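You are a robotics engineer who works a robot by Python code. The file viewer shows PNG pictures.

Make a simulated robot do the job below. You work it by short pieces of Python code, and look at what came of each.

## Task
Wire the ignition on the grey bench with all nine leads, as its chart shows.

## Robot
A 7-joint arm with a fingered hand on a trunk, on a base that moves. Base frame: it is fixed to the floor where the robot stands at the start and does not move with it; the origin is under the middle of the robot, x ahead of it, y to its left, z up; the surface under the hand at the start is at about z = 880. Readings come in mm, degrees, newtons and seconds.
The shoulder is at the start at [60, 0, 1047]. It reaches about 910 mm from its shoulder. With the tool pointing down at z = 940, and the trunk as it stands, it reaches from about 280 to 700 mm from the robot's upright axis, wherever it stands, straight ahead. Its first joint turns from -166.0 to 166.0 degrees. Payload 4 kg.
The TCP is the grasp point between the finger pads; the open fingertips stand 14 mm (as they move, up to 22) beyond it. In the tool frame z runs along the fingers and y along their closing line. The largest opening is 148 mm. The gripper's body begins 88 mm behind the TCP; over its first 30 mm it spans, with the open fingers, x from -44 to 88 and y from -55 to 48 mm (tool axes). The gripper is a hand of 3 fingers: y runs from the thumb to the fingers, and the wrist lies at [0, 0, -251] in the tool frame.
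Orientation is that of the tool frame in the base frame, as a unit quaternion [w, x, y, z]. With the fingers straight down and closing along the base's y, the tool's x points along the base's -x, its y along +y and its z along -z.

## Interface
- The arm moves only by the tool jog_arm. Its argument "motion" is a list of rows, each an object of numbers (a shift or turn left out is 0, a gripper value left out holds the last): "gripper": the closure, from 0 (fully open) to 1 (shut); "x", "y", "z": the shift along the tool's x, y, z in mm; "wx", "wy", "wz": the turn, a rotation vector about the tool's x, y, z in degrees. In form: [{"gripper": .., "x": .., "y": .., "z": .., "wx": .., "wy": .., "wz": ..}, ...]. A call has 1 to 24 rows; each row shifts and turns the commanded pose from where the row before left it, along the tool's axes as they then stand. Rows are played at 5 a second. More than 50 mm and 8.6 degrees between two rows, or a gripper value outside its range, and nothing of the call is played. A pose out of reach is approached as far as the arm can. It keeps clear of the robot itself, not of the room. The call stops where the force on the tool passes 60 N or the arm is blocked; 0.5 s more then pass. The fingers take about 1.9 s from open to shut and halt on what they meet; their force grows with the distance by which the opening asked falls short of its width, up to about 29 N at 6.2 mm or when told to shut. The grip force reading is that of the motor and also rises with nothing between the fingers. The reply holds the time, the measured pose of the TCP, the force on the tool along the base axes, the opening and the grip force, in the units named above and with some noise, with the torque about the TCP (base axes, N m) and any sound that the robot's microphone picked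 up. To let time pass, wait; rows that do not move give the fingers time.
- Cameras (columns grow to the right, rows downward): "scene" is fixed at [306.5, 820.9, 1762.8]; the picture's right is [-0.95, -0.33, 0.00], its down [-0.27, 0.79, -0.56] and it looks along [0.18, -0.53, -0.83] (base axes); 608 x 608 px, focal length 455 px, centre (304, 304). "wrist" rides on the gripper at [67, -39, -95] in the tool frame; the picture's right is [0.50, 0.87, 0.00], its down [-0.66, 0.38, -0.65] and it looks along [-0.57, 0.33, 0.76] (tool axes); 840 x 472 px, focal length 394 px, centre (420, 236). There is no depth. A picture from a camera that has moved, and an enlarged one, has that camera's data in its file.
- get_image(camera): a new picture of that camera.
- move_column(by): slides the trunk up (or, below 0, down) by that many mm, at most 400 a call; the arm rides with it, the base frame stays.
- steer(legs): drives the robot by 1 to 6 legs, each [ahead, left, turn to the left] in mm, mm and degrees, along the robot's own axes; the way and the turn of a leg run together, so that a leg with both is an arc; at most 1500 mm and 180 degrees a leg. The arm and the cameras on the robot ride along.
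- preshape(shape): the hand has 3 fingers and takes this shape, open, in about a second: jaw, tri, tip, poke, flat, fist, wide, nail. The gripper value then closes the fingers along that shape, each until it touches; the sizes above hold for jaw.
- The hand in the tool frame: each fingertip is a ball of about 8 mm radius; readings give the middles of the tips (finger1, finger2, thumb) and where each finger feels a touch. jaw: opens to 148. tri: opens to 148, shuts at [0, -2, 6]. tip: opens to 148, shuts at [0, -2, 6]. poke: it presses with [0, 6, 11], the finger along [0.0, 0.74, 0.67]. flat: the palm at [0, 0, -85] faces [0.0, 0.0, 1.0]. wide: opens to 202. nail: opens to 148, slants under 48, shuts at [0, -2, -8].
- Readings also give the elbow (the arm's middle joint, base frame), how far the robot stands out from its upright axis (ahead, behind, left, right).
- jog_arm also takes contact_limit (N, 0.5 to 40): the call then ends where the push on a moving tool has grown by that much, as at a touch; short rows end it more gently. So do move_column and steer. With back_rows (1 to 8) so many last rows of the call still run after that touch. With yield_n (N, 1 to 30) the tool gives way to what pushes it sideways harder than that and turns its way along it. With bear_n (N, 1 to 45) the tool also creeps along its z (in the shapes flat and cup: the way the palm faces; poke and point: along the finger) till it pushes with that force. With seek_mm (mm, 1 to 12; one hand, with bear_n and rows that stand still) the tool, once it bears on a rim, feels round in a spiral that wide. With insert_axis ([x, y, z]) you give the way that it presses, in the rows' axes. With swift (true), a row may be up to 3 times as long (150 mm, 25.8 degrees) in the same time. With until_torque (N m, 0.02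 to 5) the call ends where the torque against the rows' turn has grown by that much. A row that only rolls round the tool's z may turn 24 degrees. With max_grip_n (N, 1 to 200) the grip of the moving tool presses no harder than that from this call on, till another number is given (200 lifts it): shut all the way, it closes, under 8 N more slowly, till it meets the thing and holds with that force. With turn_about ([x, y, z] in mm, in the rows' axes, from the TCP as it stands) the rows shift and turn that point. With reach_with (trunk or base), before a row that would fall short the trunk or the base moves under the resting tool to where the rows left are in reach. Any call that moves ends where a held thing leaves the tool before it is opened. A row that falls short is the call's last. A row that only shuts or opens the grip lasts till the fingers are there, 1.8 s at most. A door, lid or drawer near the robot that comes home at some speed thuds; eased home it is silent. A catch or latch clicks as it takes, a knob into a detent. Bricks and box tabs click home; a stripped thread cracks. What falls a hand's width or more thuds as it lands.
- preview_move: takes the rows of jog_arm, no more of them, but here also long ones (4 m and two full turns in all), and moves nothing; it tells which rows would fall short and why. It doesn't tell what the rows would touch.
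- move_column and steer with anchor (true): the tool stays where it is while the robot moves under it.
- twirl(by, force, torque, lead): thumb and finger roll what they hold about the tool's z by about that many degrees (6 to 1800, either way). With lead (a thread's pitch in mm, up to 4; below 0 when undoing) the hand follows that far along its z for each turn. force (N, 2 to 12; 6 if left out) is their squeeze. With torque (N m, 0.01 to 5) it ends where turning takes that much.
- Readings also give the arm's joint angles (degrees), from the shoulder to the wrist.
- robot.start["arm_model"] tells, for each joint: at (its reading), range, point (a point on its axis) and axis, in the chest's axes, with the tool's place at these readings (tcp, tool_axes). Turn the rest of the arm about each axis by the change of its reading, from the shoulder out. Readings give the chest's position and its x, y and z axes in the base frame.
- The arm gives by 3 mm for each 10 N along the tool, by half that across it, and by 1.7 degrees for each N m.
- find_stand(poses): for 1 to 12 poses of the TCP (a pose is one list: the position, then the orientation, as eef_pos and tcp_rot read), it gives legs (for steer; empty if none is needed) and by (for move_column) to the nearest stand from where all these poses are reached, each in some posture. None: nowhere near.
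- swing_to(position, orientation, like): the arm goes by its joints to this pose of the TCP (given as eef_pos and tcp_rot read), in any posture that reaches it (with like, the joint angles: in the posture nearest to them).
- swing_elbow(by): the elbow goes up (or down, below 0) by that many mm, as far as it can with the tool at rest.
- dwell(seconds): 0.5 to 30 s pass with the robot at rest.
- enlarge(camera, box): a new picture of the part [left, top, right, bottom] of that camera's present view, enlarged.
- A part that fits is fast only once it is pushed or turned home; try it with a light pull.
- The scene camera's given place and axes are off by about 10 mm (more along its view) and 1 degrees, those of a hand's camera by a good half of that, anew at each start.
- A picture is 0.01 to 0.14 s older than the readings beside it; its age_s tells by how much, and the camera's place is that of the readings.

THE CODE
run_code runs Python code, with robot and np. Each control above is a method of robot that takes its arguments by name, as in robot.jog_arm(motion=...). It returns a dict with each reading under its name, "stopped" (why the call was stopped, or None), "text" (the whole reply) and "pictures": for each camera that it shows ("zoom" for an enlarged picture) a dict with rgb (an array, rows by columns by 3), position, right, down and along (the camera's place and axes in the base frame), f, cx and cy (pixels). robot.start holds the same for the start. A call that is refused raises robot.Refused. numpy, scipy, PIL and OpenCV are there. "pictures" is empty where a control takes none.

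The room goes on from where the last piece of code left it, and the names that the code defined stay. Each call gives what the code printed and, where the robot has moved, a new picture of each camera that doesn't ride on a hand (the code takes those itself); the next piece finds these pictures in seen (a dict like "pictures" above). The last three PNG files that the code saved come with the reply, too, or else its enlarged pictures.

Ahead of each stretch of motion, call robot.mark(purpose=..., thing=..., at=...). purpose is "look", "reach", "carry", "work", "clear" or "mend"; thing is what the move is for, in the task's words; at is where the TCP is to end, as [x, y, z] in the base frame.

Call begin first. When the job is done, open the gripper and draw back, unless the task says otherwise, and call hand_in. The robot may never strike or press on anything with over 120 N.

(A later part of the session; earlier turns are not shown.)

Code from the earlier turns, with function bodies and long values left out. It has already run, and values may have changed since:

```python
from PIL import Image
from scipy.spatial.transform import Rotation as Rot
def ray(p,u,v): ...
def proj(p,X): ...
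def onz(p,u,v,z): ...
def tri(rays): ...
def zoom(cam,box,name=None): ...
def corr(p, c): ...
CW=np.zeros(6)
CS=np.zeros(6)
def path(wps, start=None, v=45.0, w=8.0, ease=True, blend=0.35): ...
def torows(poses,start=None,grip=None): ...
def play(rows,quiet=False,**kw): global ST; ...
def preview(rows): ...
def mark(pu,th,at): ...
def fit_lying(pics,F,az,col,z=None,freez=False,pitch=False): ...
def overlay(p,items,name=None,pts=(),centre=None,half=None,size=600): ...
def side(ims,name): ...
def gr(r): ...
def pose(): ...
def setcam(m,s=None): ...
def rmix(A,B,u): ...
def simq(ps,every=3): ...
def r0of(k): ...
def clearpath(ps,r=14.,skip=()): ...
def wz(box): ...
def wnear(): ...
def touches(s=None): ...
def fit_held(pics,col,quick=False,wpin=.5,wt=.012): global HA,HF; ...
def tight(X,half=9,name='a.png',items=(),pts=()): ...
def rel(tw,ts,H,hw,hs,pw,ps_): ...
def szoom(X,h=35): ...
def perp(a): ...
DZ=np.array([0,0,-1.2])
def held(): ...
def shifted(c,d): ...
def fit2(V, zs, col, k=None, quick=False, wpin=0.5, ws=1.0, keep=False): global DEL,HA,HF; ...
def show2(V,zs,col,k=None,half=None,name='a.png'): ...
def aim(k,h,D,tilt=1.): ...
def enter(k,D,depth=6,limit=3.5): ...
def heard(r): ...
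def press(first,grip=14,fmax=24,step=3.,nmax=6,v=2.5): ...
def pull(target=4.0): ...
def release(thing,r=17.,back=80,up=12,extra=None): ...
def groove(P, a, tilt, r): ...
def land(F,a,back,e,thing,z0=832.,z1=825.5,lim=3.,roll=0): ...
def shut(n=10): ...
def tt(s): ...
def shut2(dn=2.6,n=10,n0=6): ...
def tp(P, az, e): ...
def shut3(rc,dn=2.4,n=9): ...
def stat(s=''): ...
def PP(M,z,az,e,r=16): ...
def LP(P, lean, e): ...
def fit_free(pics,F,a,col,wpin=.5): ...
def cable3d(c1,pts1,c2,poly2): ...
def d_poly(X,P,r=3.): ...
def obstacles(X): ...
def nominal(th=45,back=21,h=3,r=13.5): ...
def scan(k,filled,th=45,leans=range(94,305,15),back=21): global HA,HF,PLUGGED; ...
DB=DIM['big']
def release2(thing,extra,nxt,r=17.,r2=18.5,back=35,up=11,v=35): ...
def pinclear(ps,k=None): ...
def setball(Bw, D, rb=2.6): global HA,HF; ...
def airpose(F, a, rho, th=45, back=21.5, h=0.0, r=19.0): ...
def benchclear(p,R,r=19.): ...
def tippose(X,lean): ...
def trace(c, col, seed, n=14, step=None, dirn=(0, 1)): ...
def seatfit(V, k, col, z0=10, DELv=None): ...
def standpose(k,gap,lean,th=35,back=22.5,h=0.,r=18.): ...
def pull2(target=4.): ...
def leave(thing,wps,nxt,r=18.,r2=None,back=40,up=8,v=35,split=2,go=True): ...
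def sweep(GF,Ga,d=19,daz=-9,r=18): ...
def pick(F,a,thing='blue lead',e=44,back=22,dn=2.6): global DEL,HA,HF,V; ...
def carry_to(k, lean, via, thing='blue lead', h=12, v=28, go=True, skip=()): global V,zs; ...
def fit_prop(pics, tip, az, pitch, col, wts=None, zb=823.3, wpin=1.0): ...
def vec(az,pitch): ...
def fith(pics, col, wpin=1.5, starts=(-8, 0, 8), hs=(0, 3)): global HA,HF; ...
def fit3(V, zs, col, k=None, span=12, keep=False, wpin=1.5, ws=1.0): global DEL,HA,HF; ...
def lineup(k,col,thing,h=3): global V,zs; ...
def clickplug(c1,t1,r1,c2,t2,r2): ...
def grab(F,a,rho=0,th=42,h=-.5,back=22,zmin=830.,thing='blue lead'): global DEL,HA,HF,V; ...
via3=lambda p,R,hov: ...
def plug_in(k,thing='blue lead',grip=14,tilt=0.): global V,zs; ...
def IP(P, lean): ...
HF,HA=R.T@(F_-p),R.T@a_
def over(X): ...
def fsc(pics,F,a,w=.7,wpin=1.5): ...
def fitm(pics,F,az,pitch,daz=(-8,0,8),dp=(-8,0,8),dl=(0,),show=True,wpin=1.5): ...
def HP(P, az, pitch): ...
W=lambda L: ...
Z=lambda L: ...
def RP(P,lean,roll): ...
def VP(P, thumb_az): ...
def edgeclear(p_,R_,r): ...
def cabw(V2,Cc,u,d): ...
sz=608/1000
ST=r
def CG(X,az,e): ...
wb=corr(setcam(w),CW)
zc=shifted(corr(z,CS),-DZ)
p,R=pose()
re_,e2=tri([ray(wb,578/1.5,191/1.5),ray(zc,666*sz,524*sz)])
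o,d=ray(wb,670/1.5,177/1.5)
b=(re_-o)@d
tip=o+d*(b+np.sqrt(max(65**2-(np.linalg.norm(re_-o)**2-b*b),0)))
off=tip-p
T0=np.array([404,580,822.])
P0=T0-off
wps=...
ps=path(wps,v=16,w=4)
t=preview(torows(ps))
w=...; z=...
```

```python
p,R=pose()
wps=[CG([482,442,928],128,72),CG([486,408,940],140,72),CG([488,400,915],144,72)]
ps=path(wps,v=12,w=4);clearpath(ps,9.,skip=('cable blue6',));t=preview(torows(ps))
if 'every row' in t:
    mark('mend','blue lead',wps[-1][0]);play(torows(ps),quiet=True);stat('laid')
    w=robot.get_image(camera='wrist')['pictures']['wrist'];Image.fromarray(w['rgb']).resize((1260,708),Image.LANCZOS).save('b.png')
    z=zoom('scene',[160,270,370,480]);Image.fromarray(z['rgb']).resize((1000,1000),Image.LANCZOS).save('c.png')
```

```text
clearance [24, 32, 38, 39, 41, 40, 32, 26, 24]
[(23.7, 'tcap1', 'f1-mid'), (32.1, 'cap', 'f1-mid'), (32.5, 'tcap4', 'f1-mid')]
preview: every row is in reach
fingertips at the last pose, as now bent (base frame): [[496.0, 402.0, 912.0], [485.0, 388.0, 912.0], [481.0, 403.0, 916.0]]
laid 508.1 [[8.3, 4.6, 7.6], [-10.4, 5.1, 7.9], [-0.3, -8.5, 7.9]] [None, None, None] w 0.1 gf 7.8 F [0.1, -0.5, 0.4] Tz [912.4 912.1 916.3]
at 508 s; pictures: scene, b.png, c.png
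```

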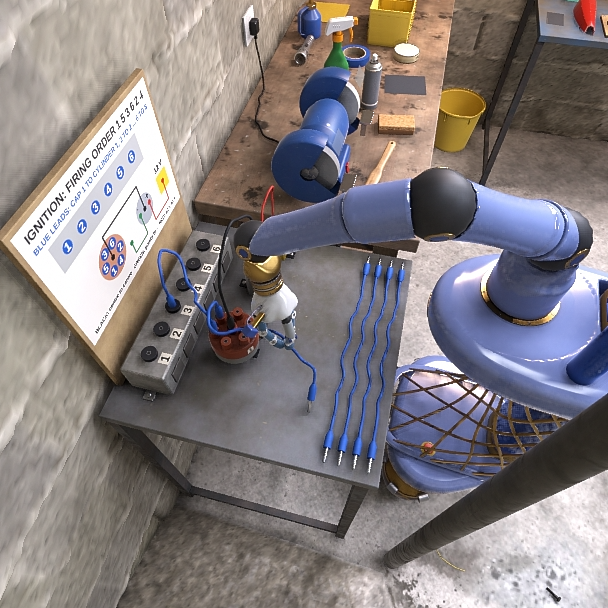

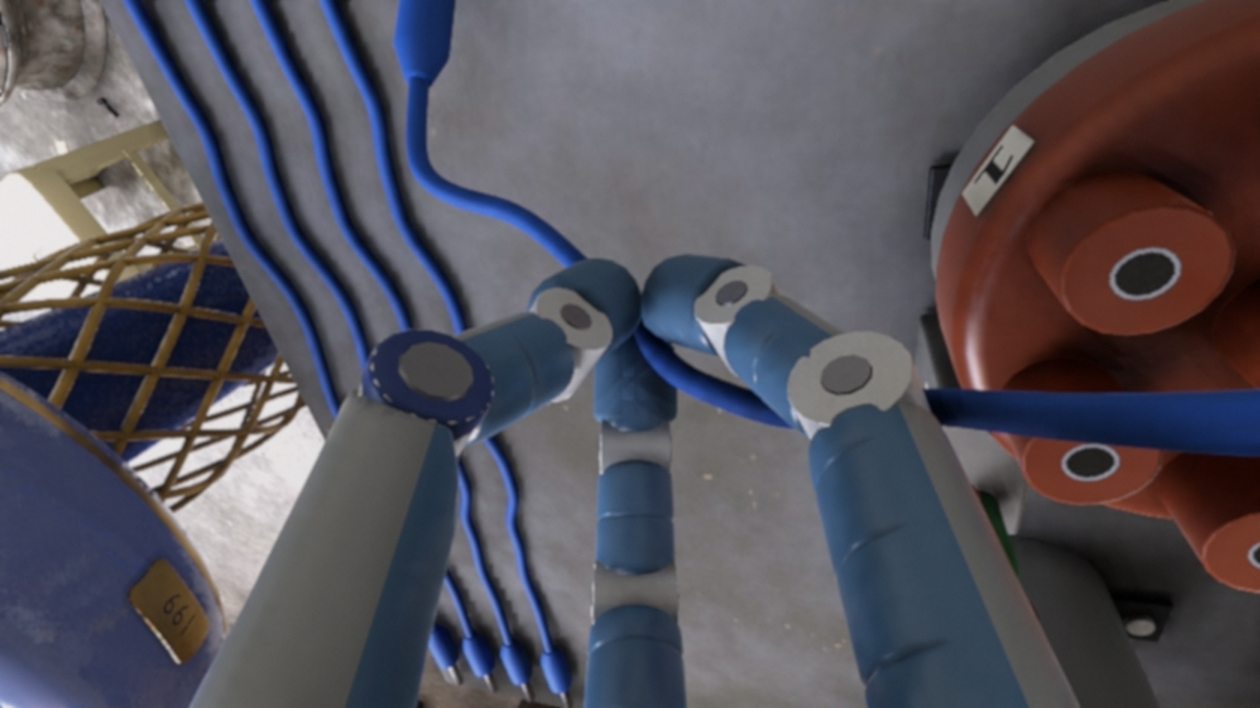

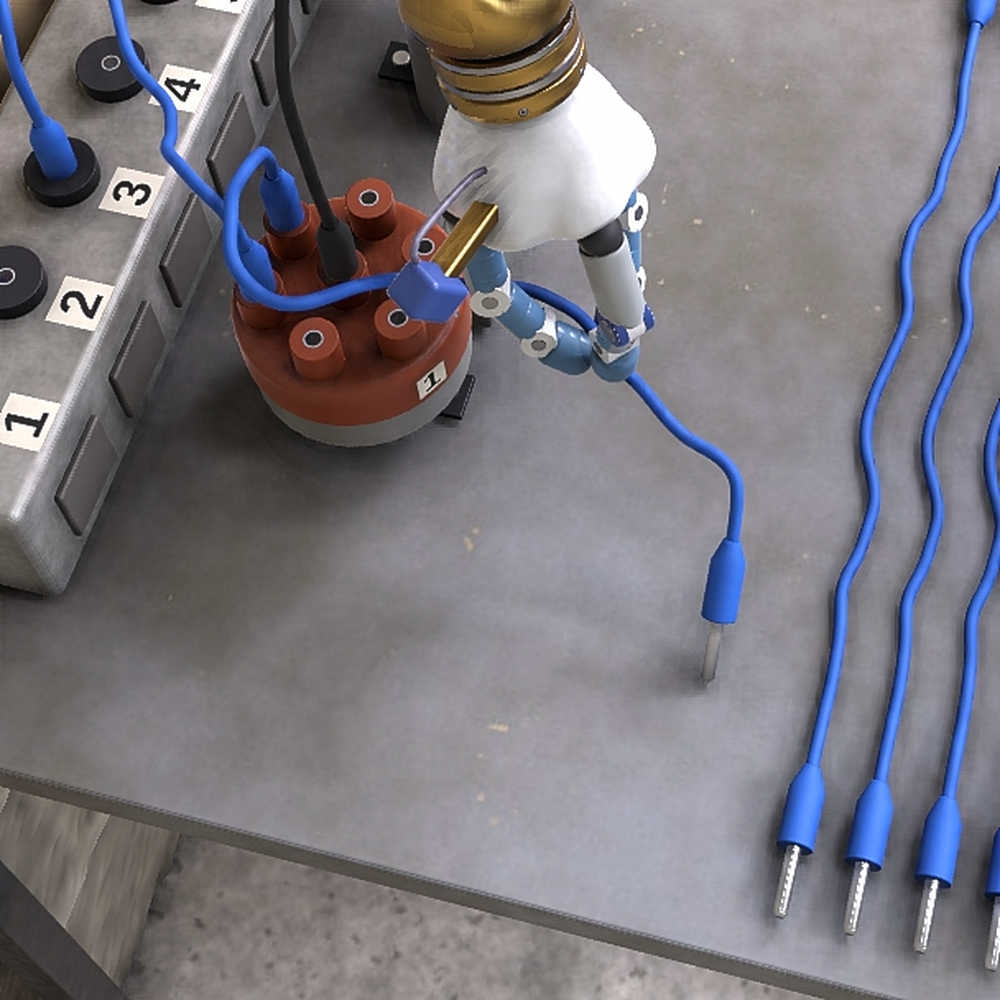

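```python
p,R=pose();mark('clear','blue lead',p+[-25,0,75])
ps=[(p,R),(p,R),(p+[0,0,3],R)]+path([(p+[-6,-4,40],R),(p+[-30,0,78],R)],start=(p+[0,0,3],R),v=14)
play(torows(ps,grip=gr(25))+[dict()]*3,quiet=True);stat('off')
w=robot.get_image(camera='wrist')['pictures']['wrist'];Image.fromarray(w['rgb']).resize((1260,708),Image.LANCZOS).save('b.png')
z=zoom('scene',[160,270,370,480]);Image.fromarray(z['rgb']).resize((1000,1000),Image.LANCZOS).save('c.png')
```

```text
off 511.7 [[21.8, 12.8, 6.4], [-22.9, 13.4, 5.3], [-0.1, -24.8, 6.2]] [None, None, None] w 35.8 gf 0.0 F [-0.8, -0.6, 0.8] Tz [ 988.2  989.2 1000.2]
at 512 s; pictures: scene, b.png, c.png
```

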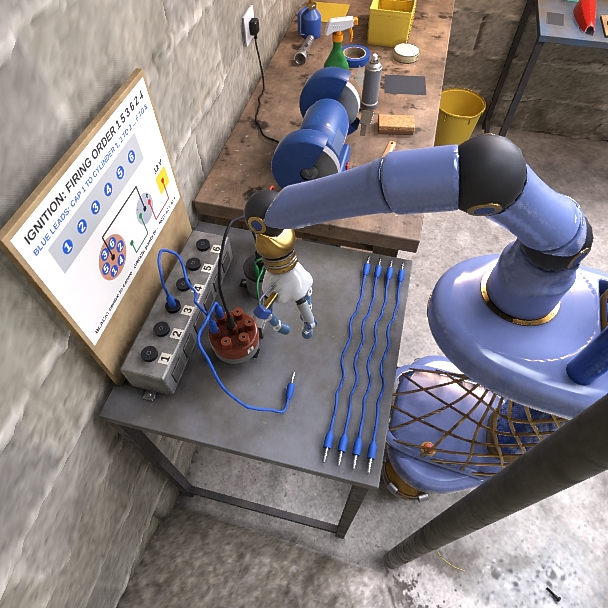

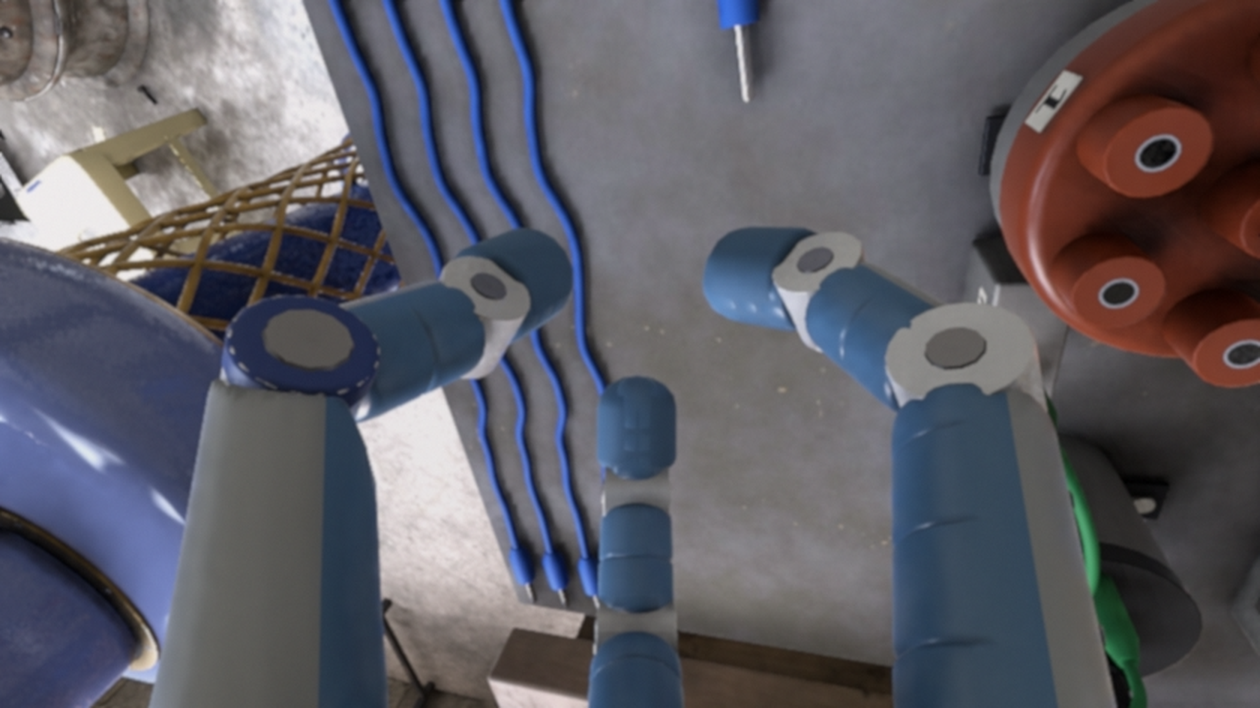

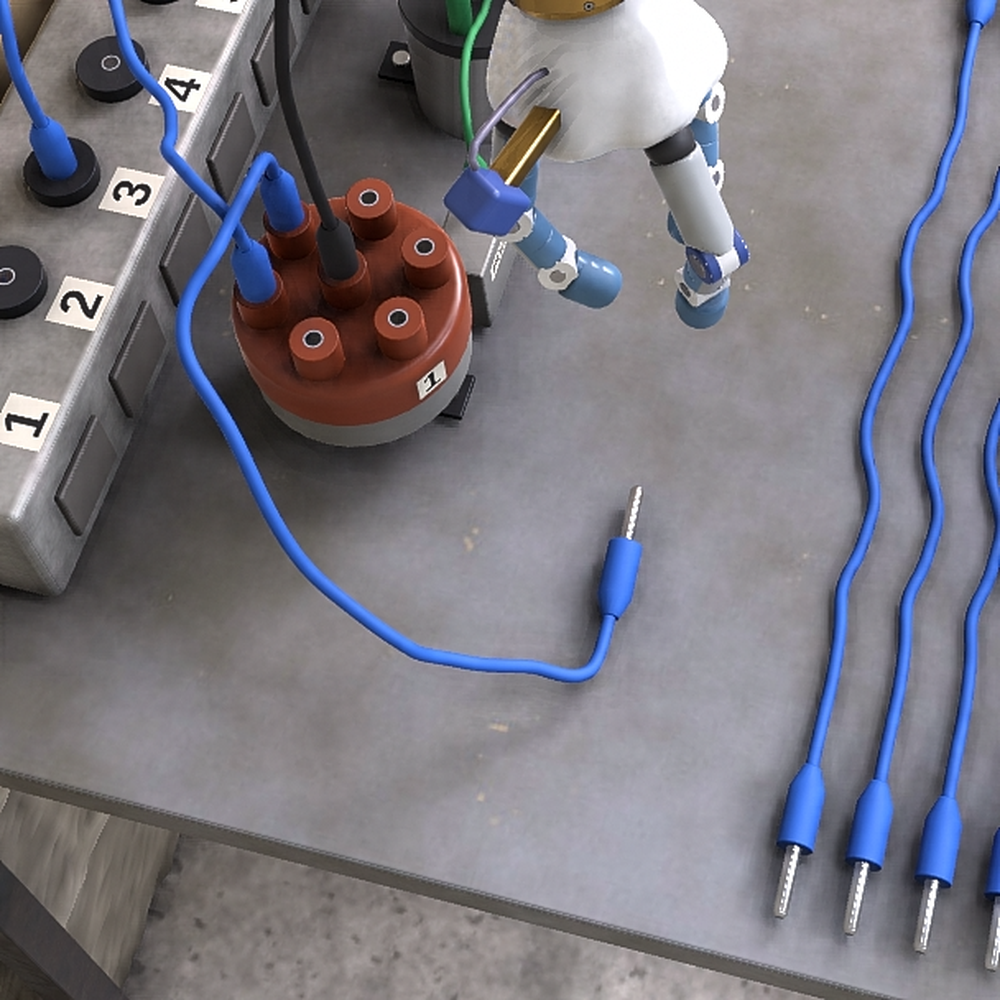

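```python
wb=corr(setcam(w),CW);zc=shifted(corr(z,CS),-DZ)
tip,e=tri([ray(wb,745/1.5,98/1.5),ray(zc,638*sz,490*sz)]);fc,e2=tri([ray(wb,739/1.5,24/1.5),ray(zc,626*sz,543*sz)]);print(tip,fc,e,e2,np.linalg.norm(tip-fc))
zs=szoom(fc,28);zq=shifted(zs,-DZ);V=wz([440,0,560,80])
F,a=fit_prop([zq,V],tip,275,-15,'blue');side([overlay(q,[(F,a,DB)],centre=F,half=50) for q in(V,zq)],'a.png')
F2,a2=fit_lying([zq,V],F,275,'blue',z=827.2);print(fsc([zq],F,a),fsc([zq],F2,a2))
```

```text
[463.5 425.  831.5] [460.3 452.6 832.2] [0.5926109418018658, 0.5926109418018625] [0.19181383072970495, 0.19181383072991304] 27.80489198541038
blue face [461.1 452.4 824.7] az 277.4 pitch -2.9 scores [3.44, 3.44, 3.44]
blue face [461.1 452.2 827.2] az 277.8 pitch 0.0 score 0.56
2.0750704 2.587629
at 512 s; pictures: a.png
```

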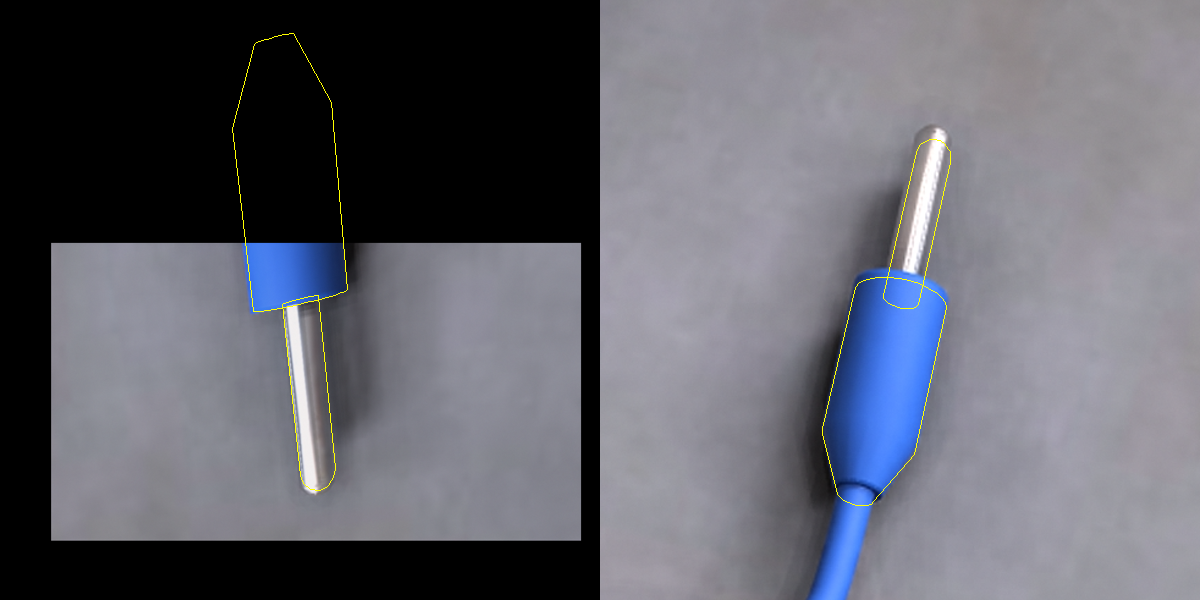

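```python
GF,Ga=F2,a2;g=PP(GF-Ga*21.5,853,277.8,50,18.5);p,R=pose()
def turn(R0,R1,u,sign=1):  # blend with the turn about the vertical going the given way
    return rmix(R0,R1,u)
ps=path([(np.array([452,440,965.]),rmix(R,g[1],.45)),(g[0]+[-4,-6,40],rmix(R,g[1],.9)),g],v=20,w=8);simq(ps,4);clearpath(ps,18.5,skip=('cable blue6',));t=preview(torows(ps))
if 'every row' in t:
    mark('reach','blue lead',g[0]);play(torows(ps,grip=lambda u:gr(25-6.5*min(2*u,1))),quiet=True);stat('near')
    V=wnear();zs=szoom(GF,28);F,a=fitm([V,shifted(zs,-DZ)],GF,278,0,daz=(0,),dp=(-3,3))
    w=robot.get_image(camera='wrist')['pictures']['wrist'];Image.fromarray(w['rgb']).resize((1260,708),Image.LANCZOS).save('b.png')
```

```text
[459.2 400.5 996.2] [-48.  43. -40.  89.  40.  76.  29.] 0.0 elbow [ 234.9  343.1 1372.4] wrist [ 528.9  361.6 1234.1] cam [ 489.9  462.3 1097.5]
[455.2 422.4 978.9] [-47.  53. -34.  72.  29.  87.  13.] 0.0 elbow [ 258.5  369.1 1325.6] wrist [ 553.2  443.2 1209. ] cam [ 457.6  499.1 1074.5]
[452.7 441.7 957.5] [-50.  62. -30.  59.  18.  94.  -5.] 0.0 elbow [ 263.9  397.7 1279.3] wrist [ 543.7  527.5 1175.1] cam [ 422.9  516.3 1050.1]
[453.6 455.  926.9] [-55.  67. -27.  55.   6.  92. -25.] 0.0 elbow [ 249.5  426.  1246.9] wrist [ 504.3  592.1 1131. ] cam [ 397.   511.3 1020. ]
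[456.7 467.4 882.9] [-61.  70. -25.  60.  -5.  81. -44.] 0.0 elbow [ 223.2  450.  1231.3] wrist [ 448.6  626.6 1076.7] cam [386.9 495.8 979.6]
[458.6 470.3 863.5] [-62.  71. -24.  61.  -7.  77. -47.] 0.0 elbow [ 218.9  455.1 1222.7] wrist [ 436.7  630.1 1055.8] cam [388.  492.1 961.4]
clearance [88, 89, 89, 89, 92, 89, 86, 78, 71, 65, 62, 62, 65, 69, 74, 79, 83, 85, 87]
[(61.6, 'tcap1', 'f2-mid'), (67.6, 'cap', 'f2-mid'), (80.9, 'tcap5', 'f2-mid')]
preview: every row is in reach
fingertips at the last pose, as now bent (base frame): [[436.0, 473.0, 851.0], [480.0, 479.0, 852.0], [462.0, 447.0, 875.0]]
near 516.5 [[15.8, 8.6, 5.7], [-16.0, 8.5, 6.1], [0.2, -18.8, 5.5]] [None, None, None] w 20.0 gf 0.1 F [0.7, -0.4, 0.5] Tz [854.  853.6 871.7]  
face [462.2 451.6 827.1] az -80.6 pitch -1.7 tip [467.1 422.  826.2] [1.6, 1.57]
at 516 s; pictures: scene, a.png, b.png
```

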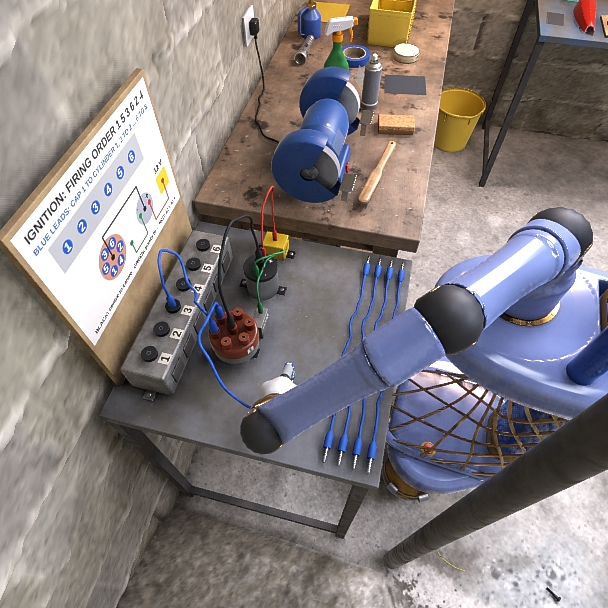

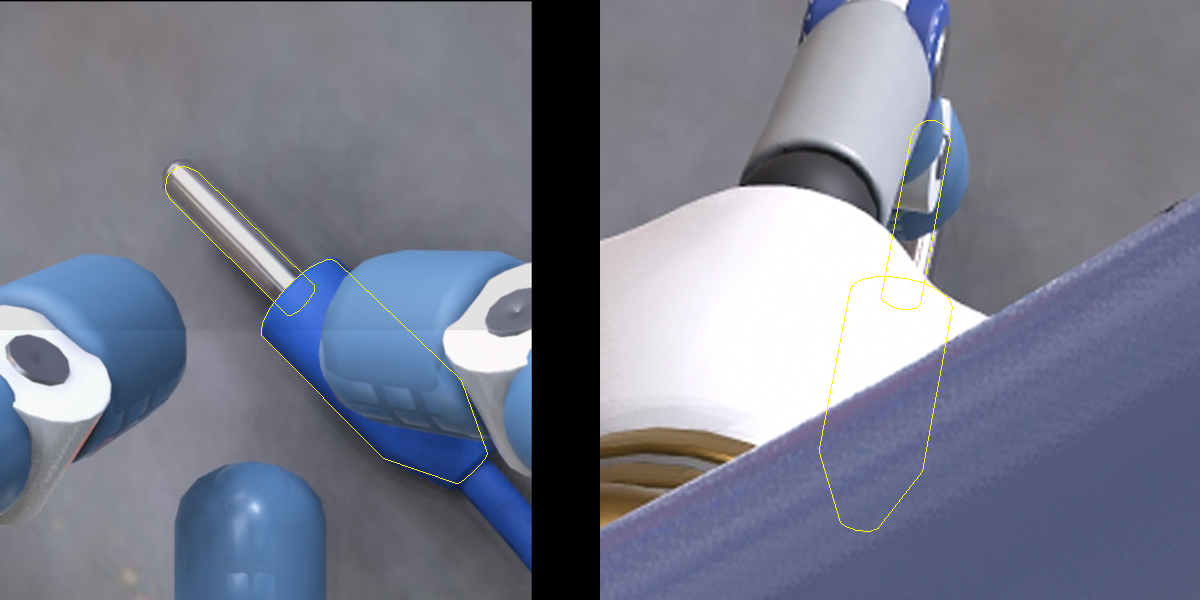

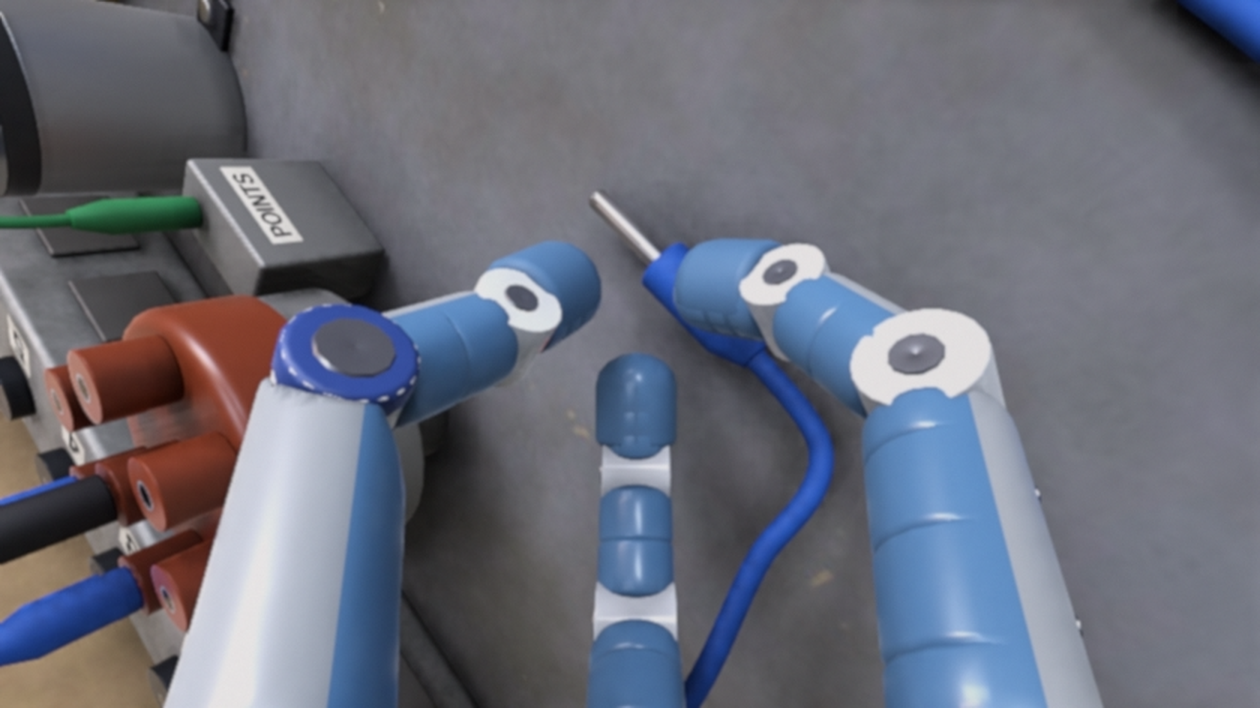

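```python
img=zc['rgb'].astype(np.float32);Bm=(img[...,2]-img[...,0])/(img[...,2]+10)>.45;L=[]
for v in range(190,470,10):
    xs=np.where(Bm[v,470:570])[0]
    if len(xs): run=xs[:np.argmax(np.r_[np.diff(xs),9]>1)+1];L.append(onz(zc,470+run.mean()+.5,v+.5,822.4))
L=np.array(L);print(L[:,:2].round(1).tolist())
F,a=fit_lying([V],GF,278,'blue',z=827.3)
h_=grab(F,a,rho=0,th=46,h=0.,back=21.5,zmin=829.8)
```

```text
[[369.4, 289.4], [368.9, 299.1], [369.6, 309.1], [371.0, 319.2], [371.7, 328.9], [372.4, 338.6], [372.7, 348.1], [371.8, 357.1], [369.5, 365.5], [366.0, 373.5], [362.3, 381.3], [358.9, 389.2], [357.0, 397.4], [357.0, 406.2], [357.3, 415.0], [358.0, 423.9], [359.8, 433.0], [359.8, 441.5], [358.3, 449.4], [356.2, 457.0], [354.7, 464.8], [354.0, 472.7], [352.9, 480.5], [352.2, 488.3], [351.9, 496.1], [351.5, 503.9], [350.8, 511.5], [350.5, 519.1]]
blue face [461.7 451.4 827.3] az 276.7 pitch 0.0 score 0.53
in 518.2 [[15.8, 8.6, 5.7], [-16.0, 8.5, 6.1], [0.2, -18.8, 5.5]] [None, None, None] w 20.1 gf 0.1 F [0.9, -0.2, 1.1] Tz [830.5 830.5 849.7]  
shut 519.4 [[12.7, 4.1, 5.5], [-12.6, 5.4, 5.3], [-0.3, -8.5, 3.2]] [[8.2, 5.9, 4.8], [-8.0, 5.8, 6.6], [-0.7, -5.3, 8.1]] w 15.2 gf 8.9 F [0.0, 0.2, 1.1] Tz [833.3 832.7 843.8]  
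held: h 1.9 side 0.8 theta 40.6 yaw -2.9 grip 18.3 scores [1.37, 1.44, 1.48, 1.45, 1.48, 1.48]
at 520 s; pictures: scene, a.png
```

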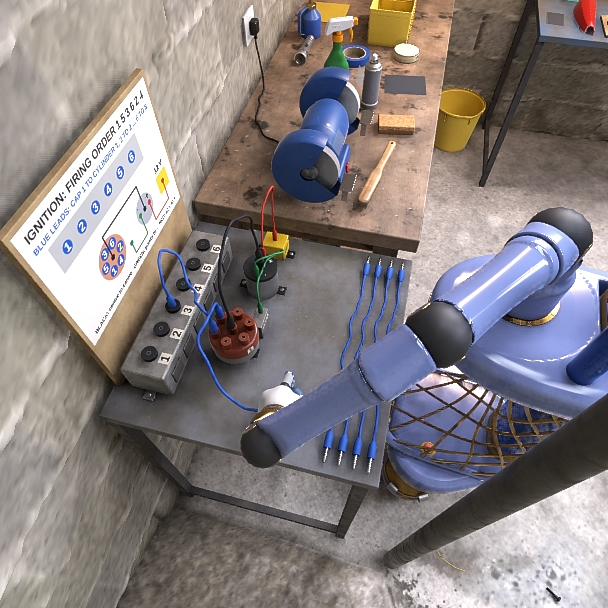

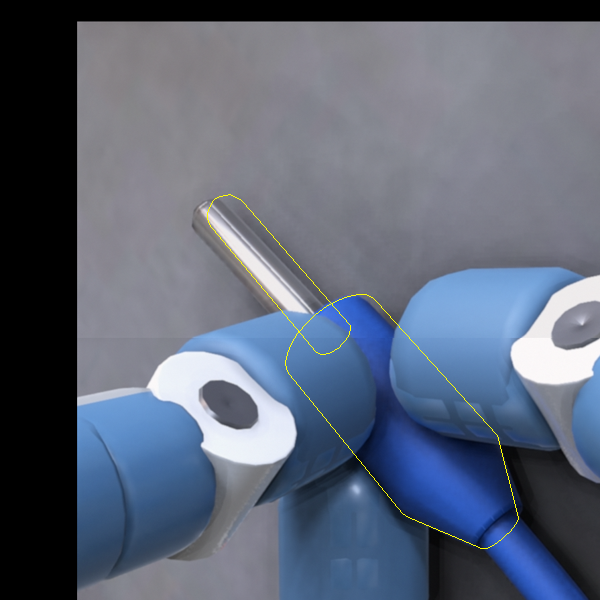

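```python
p,R=pose();T=np.array(ST['fingertips']);M=(T[0]+T[1])/2
Rn=Rot.from_rotvec([0,0,np.radians(-7)]).as_matrix()@R;Xp=np.array([357.5,416.5,835.0]);fin=(Xp-Rn@M,Rn)
ps=path([(p+[-6,-3,13],R),(fin[0]+[8,3,13],Rn),fin],v=20,w=4);simq(ps,3)
mark('mend','blue lead',fin[0]);play(torows(ps),quiet=True);stat('on rest')
V=wnear();Image.fromarray(V['rgb']).save('b.png')
w=robot.get_image(camera='wrist')['pictures']['wrist'];Image.fromarray(w['rgb']).resize((1260,708),Image.LANCZOS).save('a.png')
```

```text
[455.3 467.9 849.1] [-62.  76. -25.  56.  -8.  81. -45.] 0.0 elbow [ 220.3  460.  1196.3] wrist [ 433.8  640.7 1029.9] cam [383.7 497.7 944.1]
[404.6 440.8 854.3] [-66.  68. -25.  74.  -6.  74. -40.] 0.0 elbow [ 192.6  464.1 1240.7] wrist [ 394.9  614.7 1035.1] cam [335.2 475.3 949.3]
[360.6 418.  847.2] [-70.  64. -24.  85.  -4.  69. -35.] 0.0 elbow [ 172.9  465.5 1261.9] wrist [ 360.4  592.1 1028. ] cam [293.1 456.2 942.2]
[357.5 416.8 842.2] [-70.  65. -24.  86.  -4.  68. -35.] 0.0 elbow [ 172.1  466.6 1259.9] wrist [ 357.3  590.9 1023. ] cam [290.  455.  937.2]
on rest 522.5 [[13.2, 7.5, 6.2], [-13.0, 7.7, 7.3], [0.3, -13.8, 6.0]] [[7.5, 9.6, 8.2], [-7.3, 9.5, 7.6], None] w 11.1 gf 0.1 F [-0.1, 0.0, -0.3] Tz [846.  845.3 861. ] stopped in row 7: the held thing left the tool; the commanded pose is now the measured one
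at 523 s; pictures: scene, b.png, a.png
```

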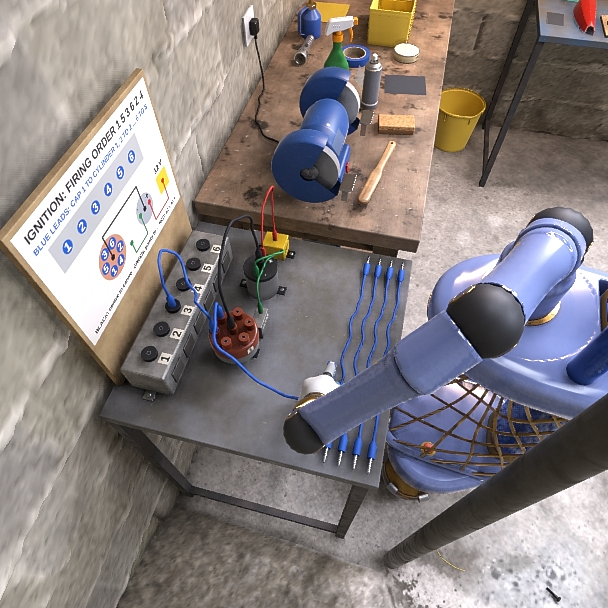

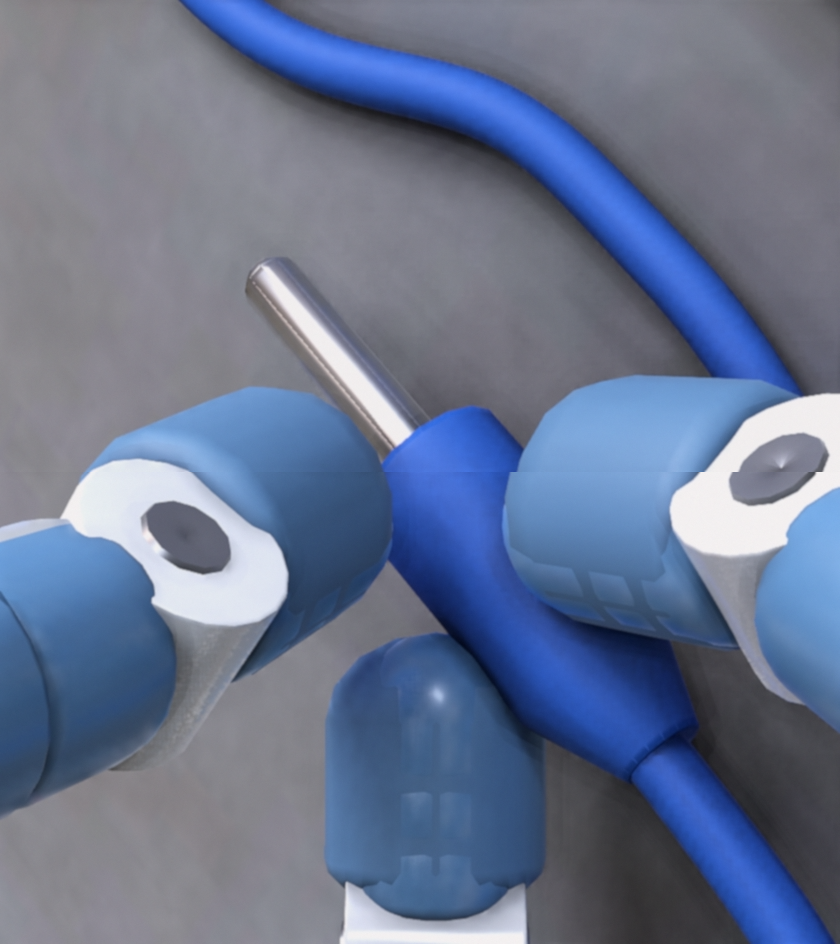

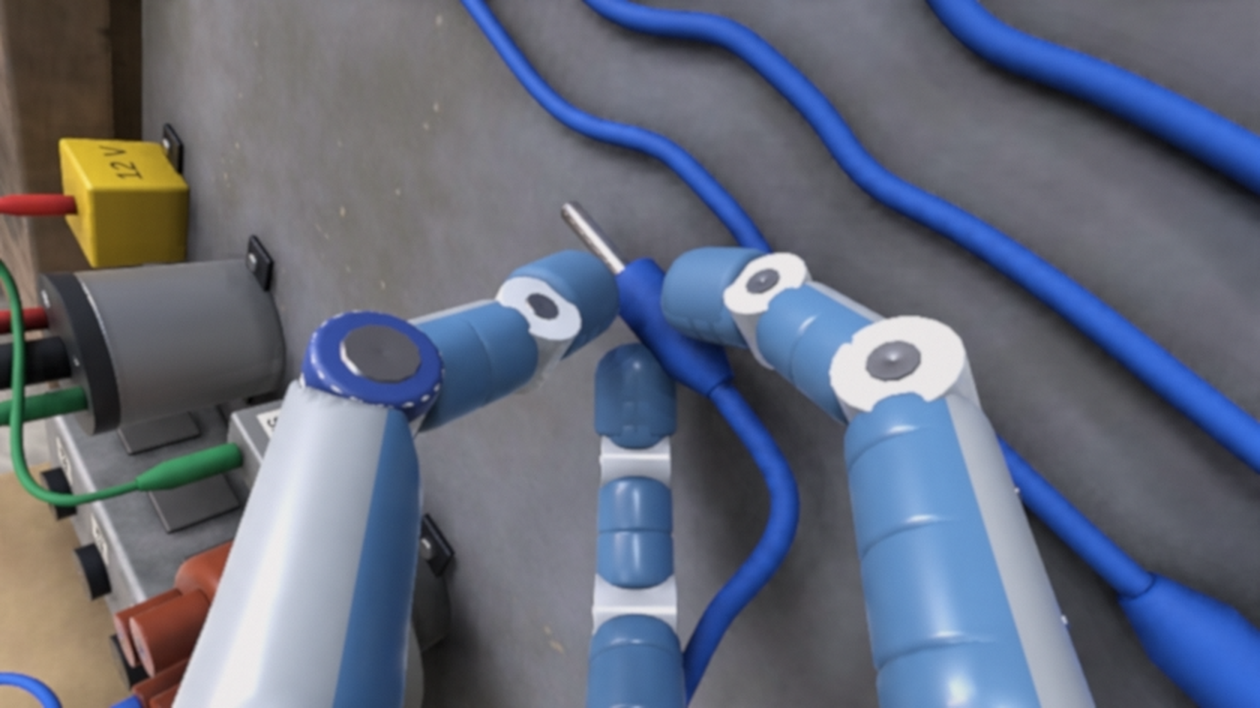

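```python
r=robot.dwell(seconds=.5);ST=r;stat();V=wnear();fith([V],'blue',starts=(-6,0,6),hs=(2,5));show2(V,None,'blue');p,R=pose();print(p,p+R@HF,R@HA)
wb=corr(setcam(robot.get_image(camera='wrist')['pictures']['wrist']),CW)
print([onz(wb,x/1.5,y/1.5,822.4).round(1)[:2].tolist() for x,y in[(590,126),(660,147),(705,190),(755,243),(1010,460),(1140,583)]])
```

```text
523.7 [[13.0, 6.8, 6.2], [-13.1, 7.6, 6.3], [0.3, -13.8, 6.0]] [[6.8, 9.4, 7.8], [-7.5, 8.8, 7.9], None] w 11.0 gf 0.1 F [-0.2, 0.3, 0.0] Tz [846.  845.6 860.5]  
held: h 4.8 side 1.0 theta 41.6 yaw -0.4 grip 19.2 scores [1.47, 1.86, 1.87, 1.86, 1.86, 1.86]
[382.2 430.2 855.3] [381.7 412.4 839.5] [ 0.  -1.  -0.1]
[[369.8, 366.2], [359.4, 388.9], [358.7, 406.5], [358.9, 425.6], [352.0, 496.8], [351.0, 526.7]]
at 524 s; pictures: scene, a.png
```

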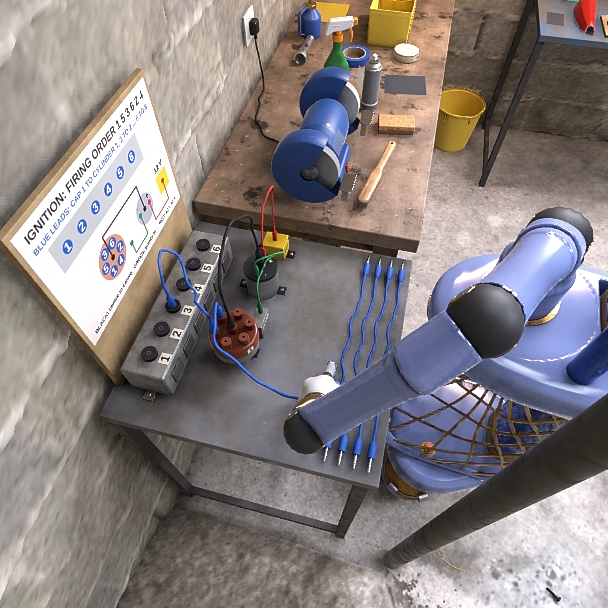

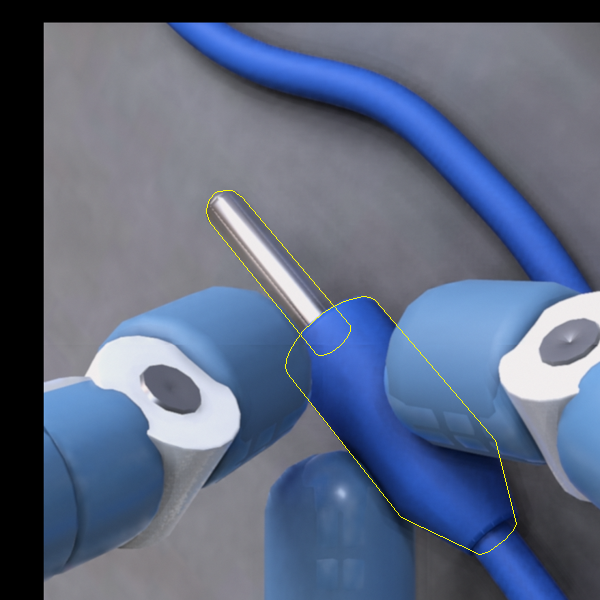

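```python
p,R=pose();a_=R@HA;Rn=Rot.from_rotvec([0,0,np.radians(270-np.degrees(np.arctan2(a_[1],a_[0]))%360)]).as_matrix()@R
Ft=np.array([358.5,399.,832.6]);fin=(Ft-Rn@HF,Rn)
ps=path([(p+[-4,-2,1.5],R),(fin[0]+[1,0,8],Rn),fin],v=8,w=4);play(torows(ps),quiet=True);stat('on rest')
g=PP([358.5,420.5],830.3,270,45,17.5);print(g[0]-pose()[0])
play(torows(path([g],v=3.5,w=4),grip=gr(17.5))+[dict()],quiet=True);stat('sunk')
V=wnear();F,a=fit_lying([V],Ft,270,'blue',z=833.,freez=True,pitch=True);overlay(V,[(F,a,DB)],'a.png',centre=F,half=42)
```

```text
on rest 525.4 [[12.1, 6.8, 6.5], [-12.2, 6.8, 5.7], [0.3, -13.8, 6.0]] [[6.1, 9.4, 6.8], [-7.6, 8.5, 7.5], None] w 11.4 gf 0.1 F [-0.5, 0.0, 0.4] Tz [838.9 839.7 853.6]  
[-0.5  2.3 -7.7]
sunk 526.9 [[12.3, 7.5, 4.2], [-14.4, 7.3, 4.8], [0.5, -17.7, 6.1]] [[6.7, 10.5, 7.3], [-7.7, 9.1, 6.7], None] w 19.5 gf 0.0 F [0.6, 2.6, 5.2] Tz [833.  832.6 849.3]  
blue face [358.3 401.3 827.6] az 270.1 pitch -0.3 score 0.5
at 527 s; pictures: scene, a.png
```

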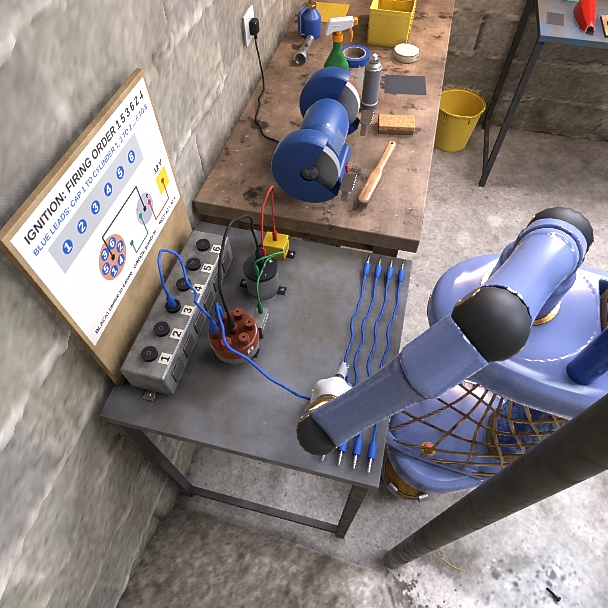

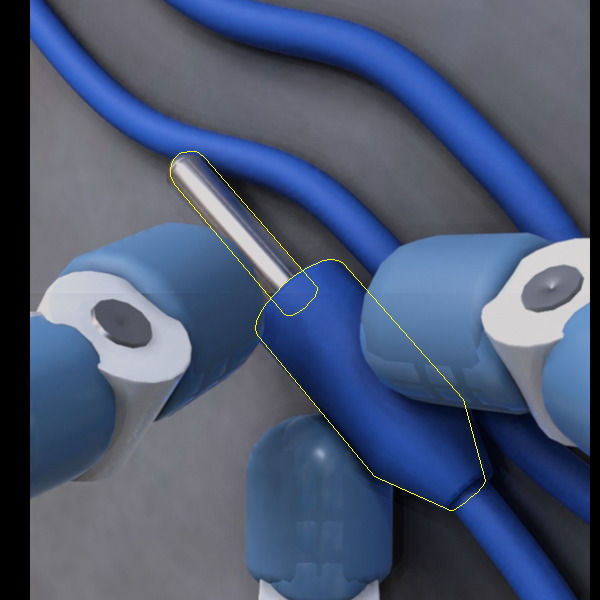

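```python
p,R=pose()
ps=[(p+[0,0,4],R),(p+[0,0,5],R),(p+[0,0,4],R)]+path([(p+[8,0,2.5],R),(p+[36,0,2],R)],start=(p+[0,0,4],R),v=8)
mark('mend','blue lead',ps[-1][0]);play(torows(ps,grip=gr(19)),quiet=True);stat('swept')
V=wnear();F,a=fit_lying([V],Ft+[33,2,0],272,'blue',z=827.3);overlay(V,[(F,a,DB)],'a.png',centre=F,half=42)
w=robot.get_image(camera='wrist')['pictures']['wrist'];Image.fromarray(w['rgb']).resize((1260,708),Image.LANCZOS).save('b.png')
```

```text
swept 529.5 [[15.2, 9.6, 5.8], [-15.5, 8.7, 6.3], [0.1, -19.2, 5.6]] [None, None, None] w 20.8 gf 0.0 F [-3.2, 0.0, 4.1] Tz [834.  834.2 854.6]  
blue face [391.3 408.4 827.3] az 265.7 pitch -0.0 score 0.57
at 529 s; pictures: scene, a.png, b.png
```

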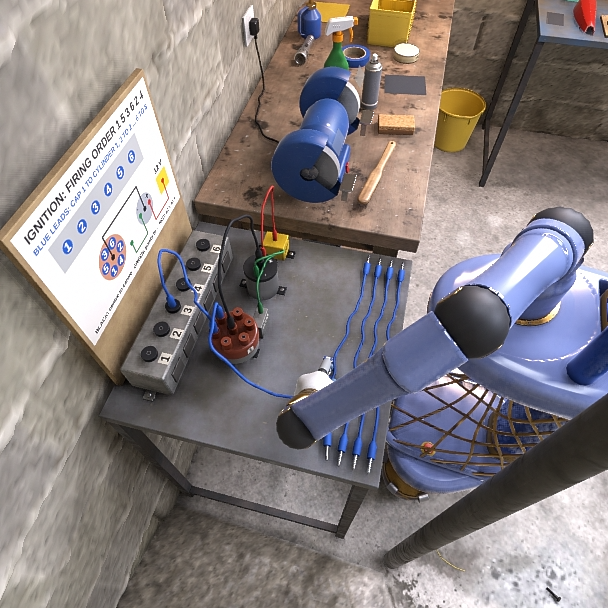

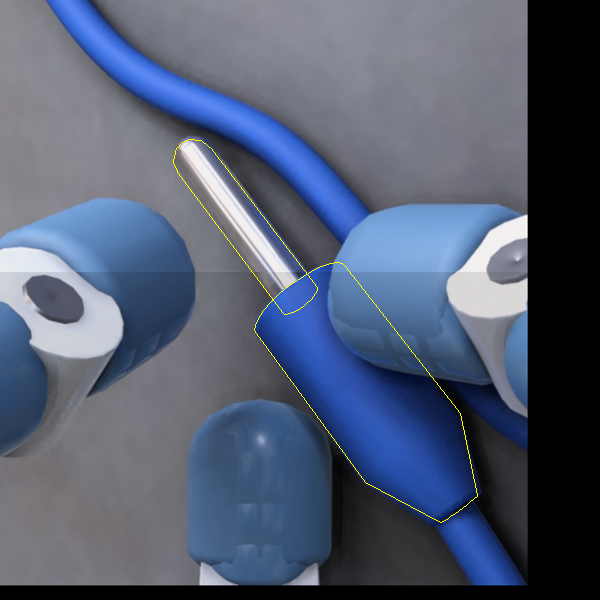

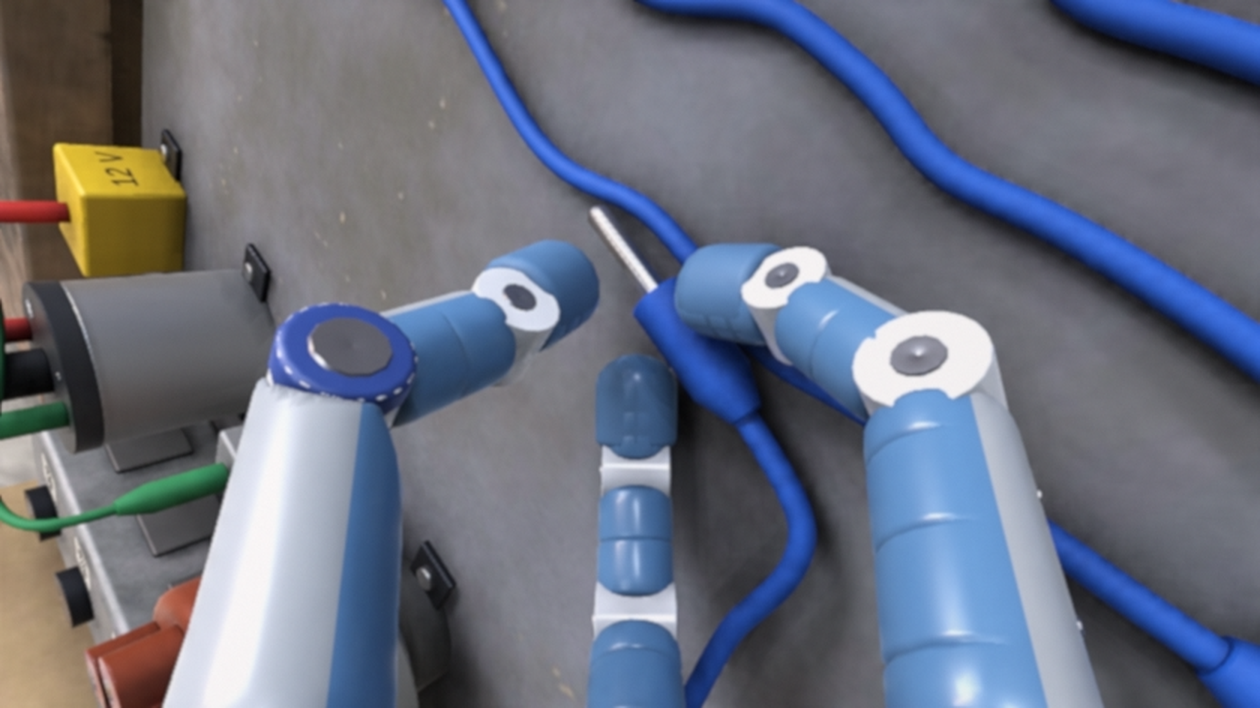

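```python
import inspect
from PIL import Image
s=robot.get_image(camera='scene')['pictures']['scene'];Image.fromarray(s['rgb']).resize((1216,1216)).save('s.png')
w_=robot.get_image(camera='wrist')['pictures']['wrist'];Image.fromarray(w_['rgb']).save('w.png')
z_=szoom(np.array([480,420,880.]),130);Image.fromarray(z_['rgb']).resize((1000,1000)).save('z.png')
stat()
```

```text
529.5 [[15.2, 9.6, 5.8], [-15.5, 8.7, 6.3], [0.1, -19.2, 5.6]] [None, None, None] w 20.8 gf 0.0 F [-3.2, 0.0, 4.1] Tz [834.  834.2 854.6]
at 529 s; pictures: s.png, w.png, z.png
```

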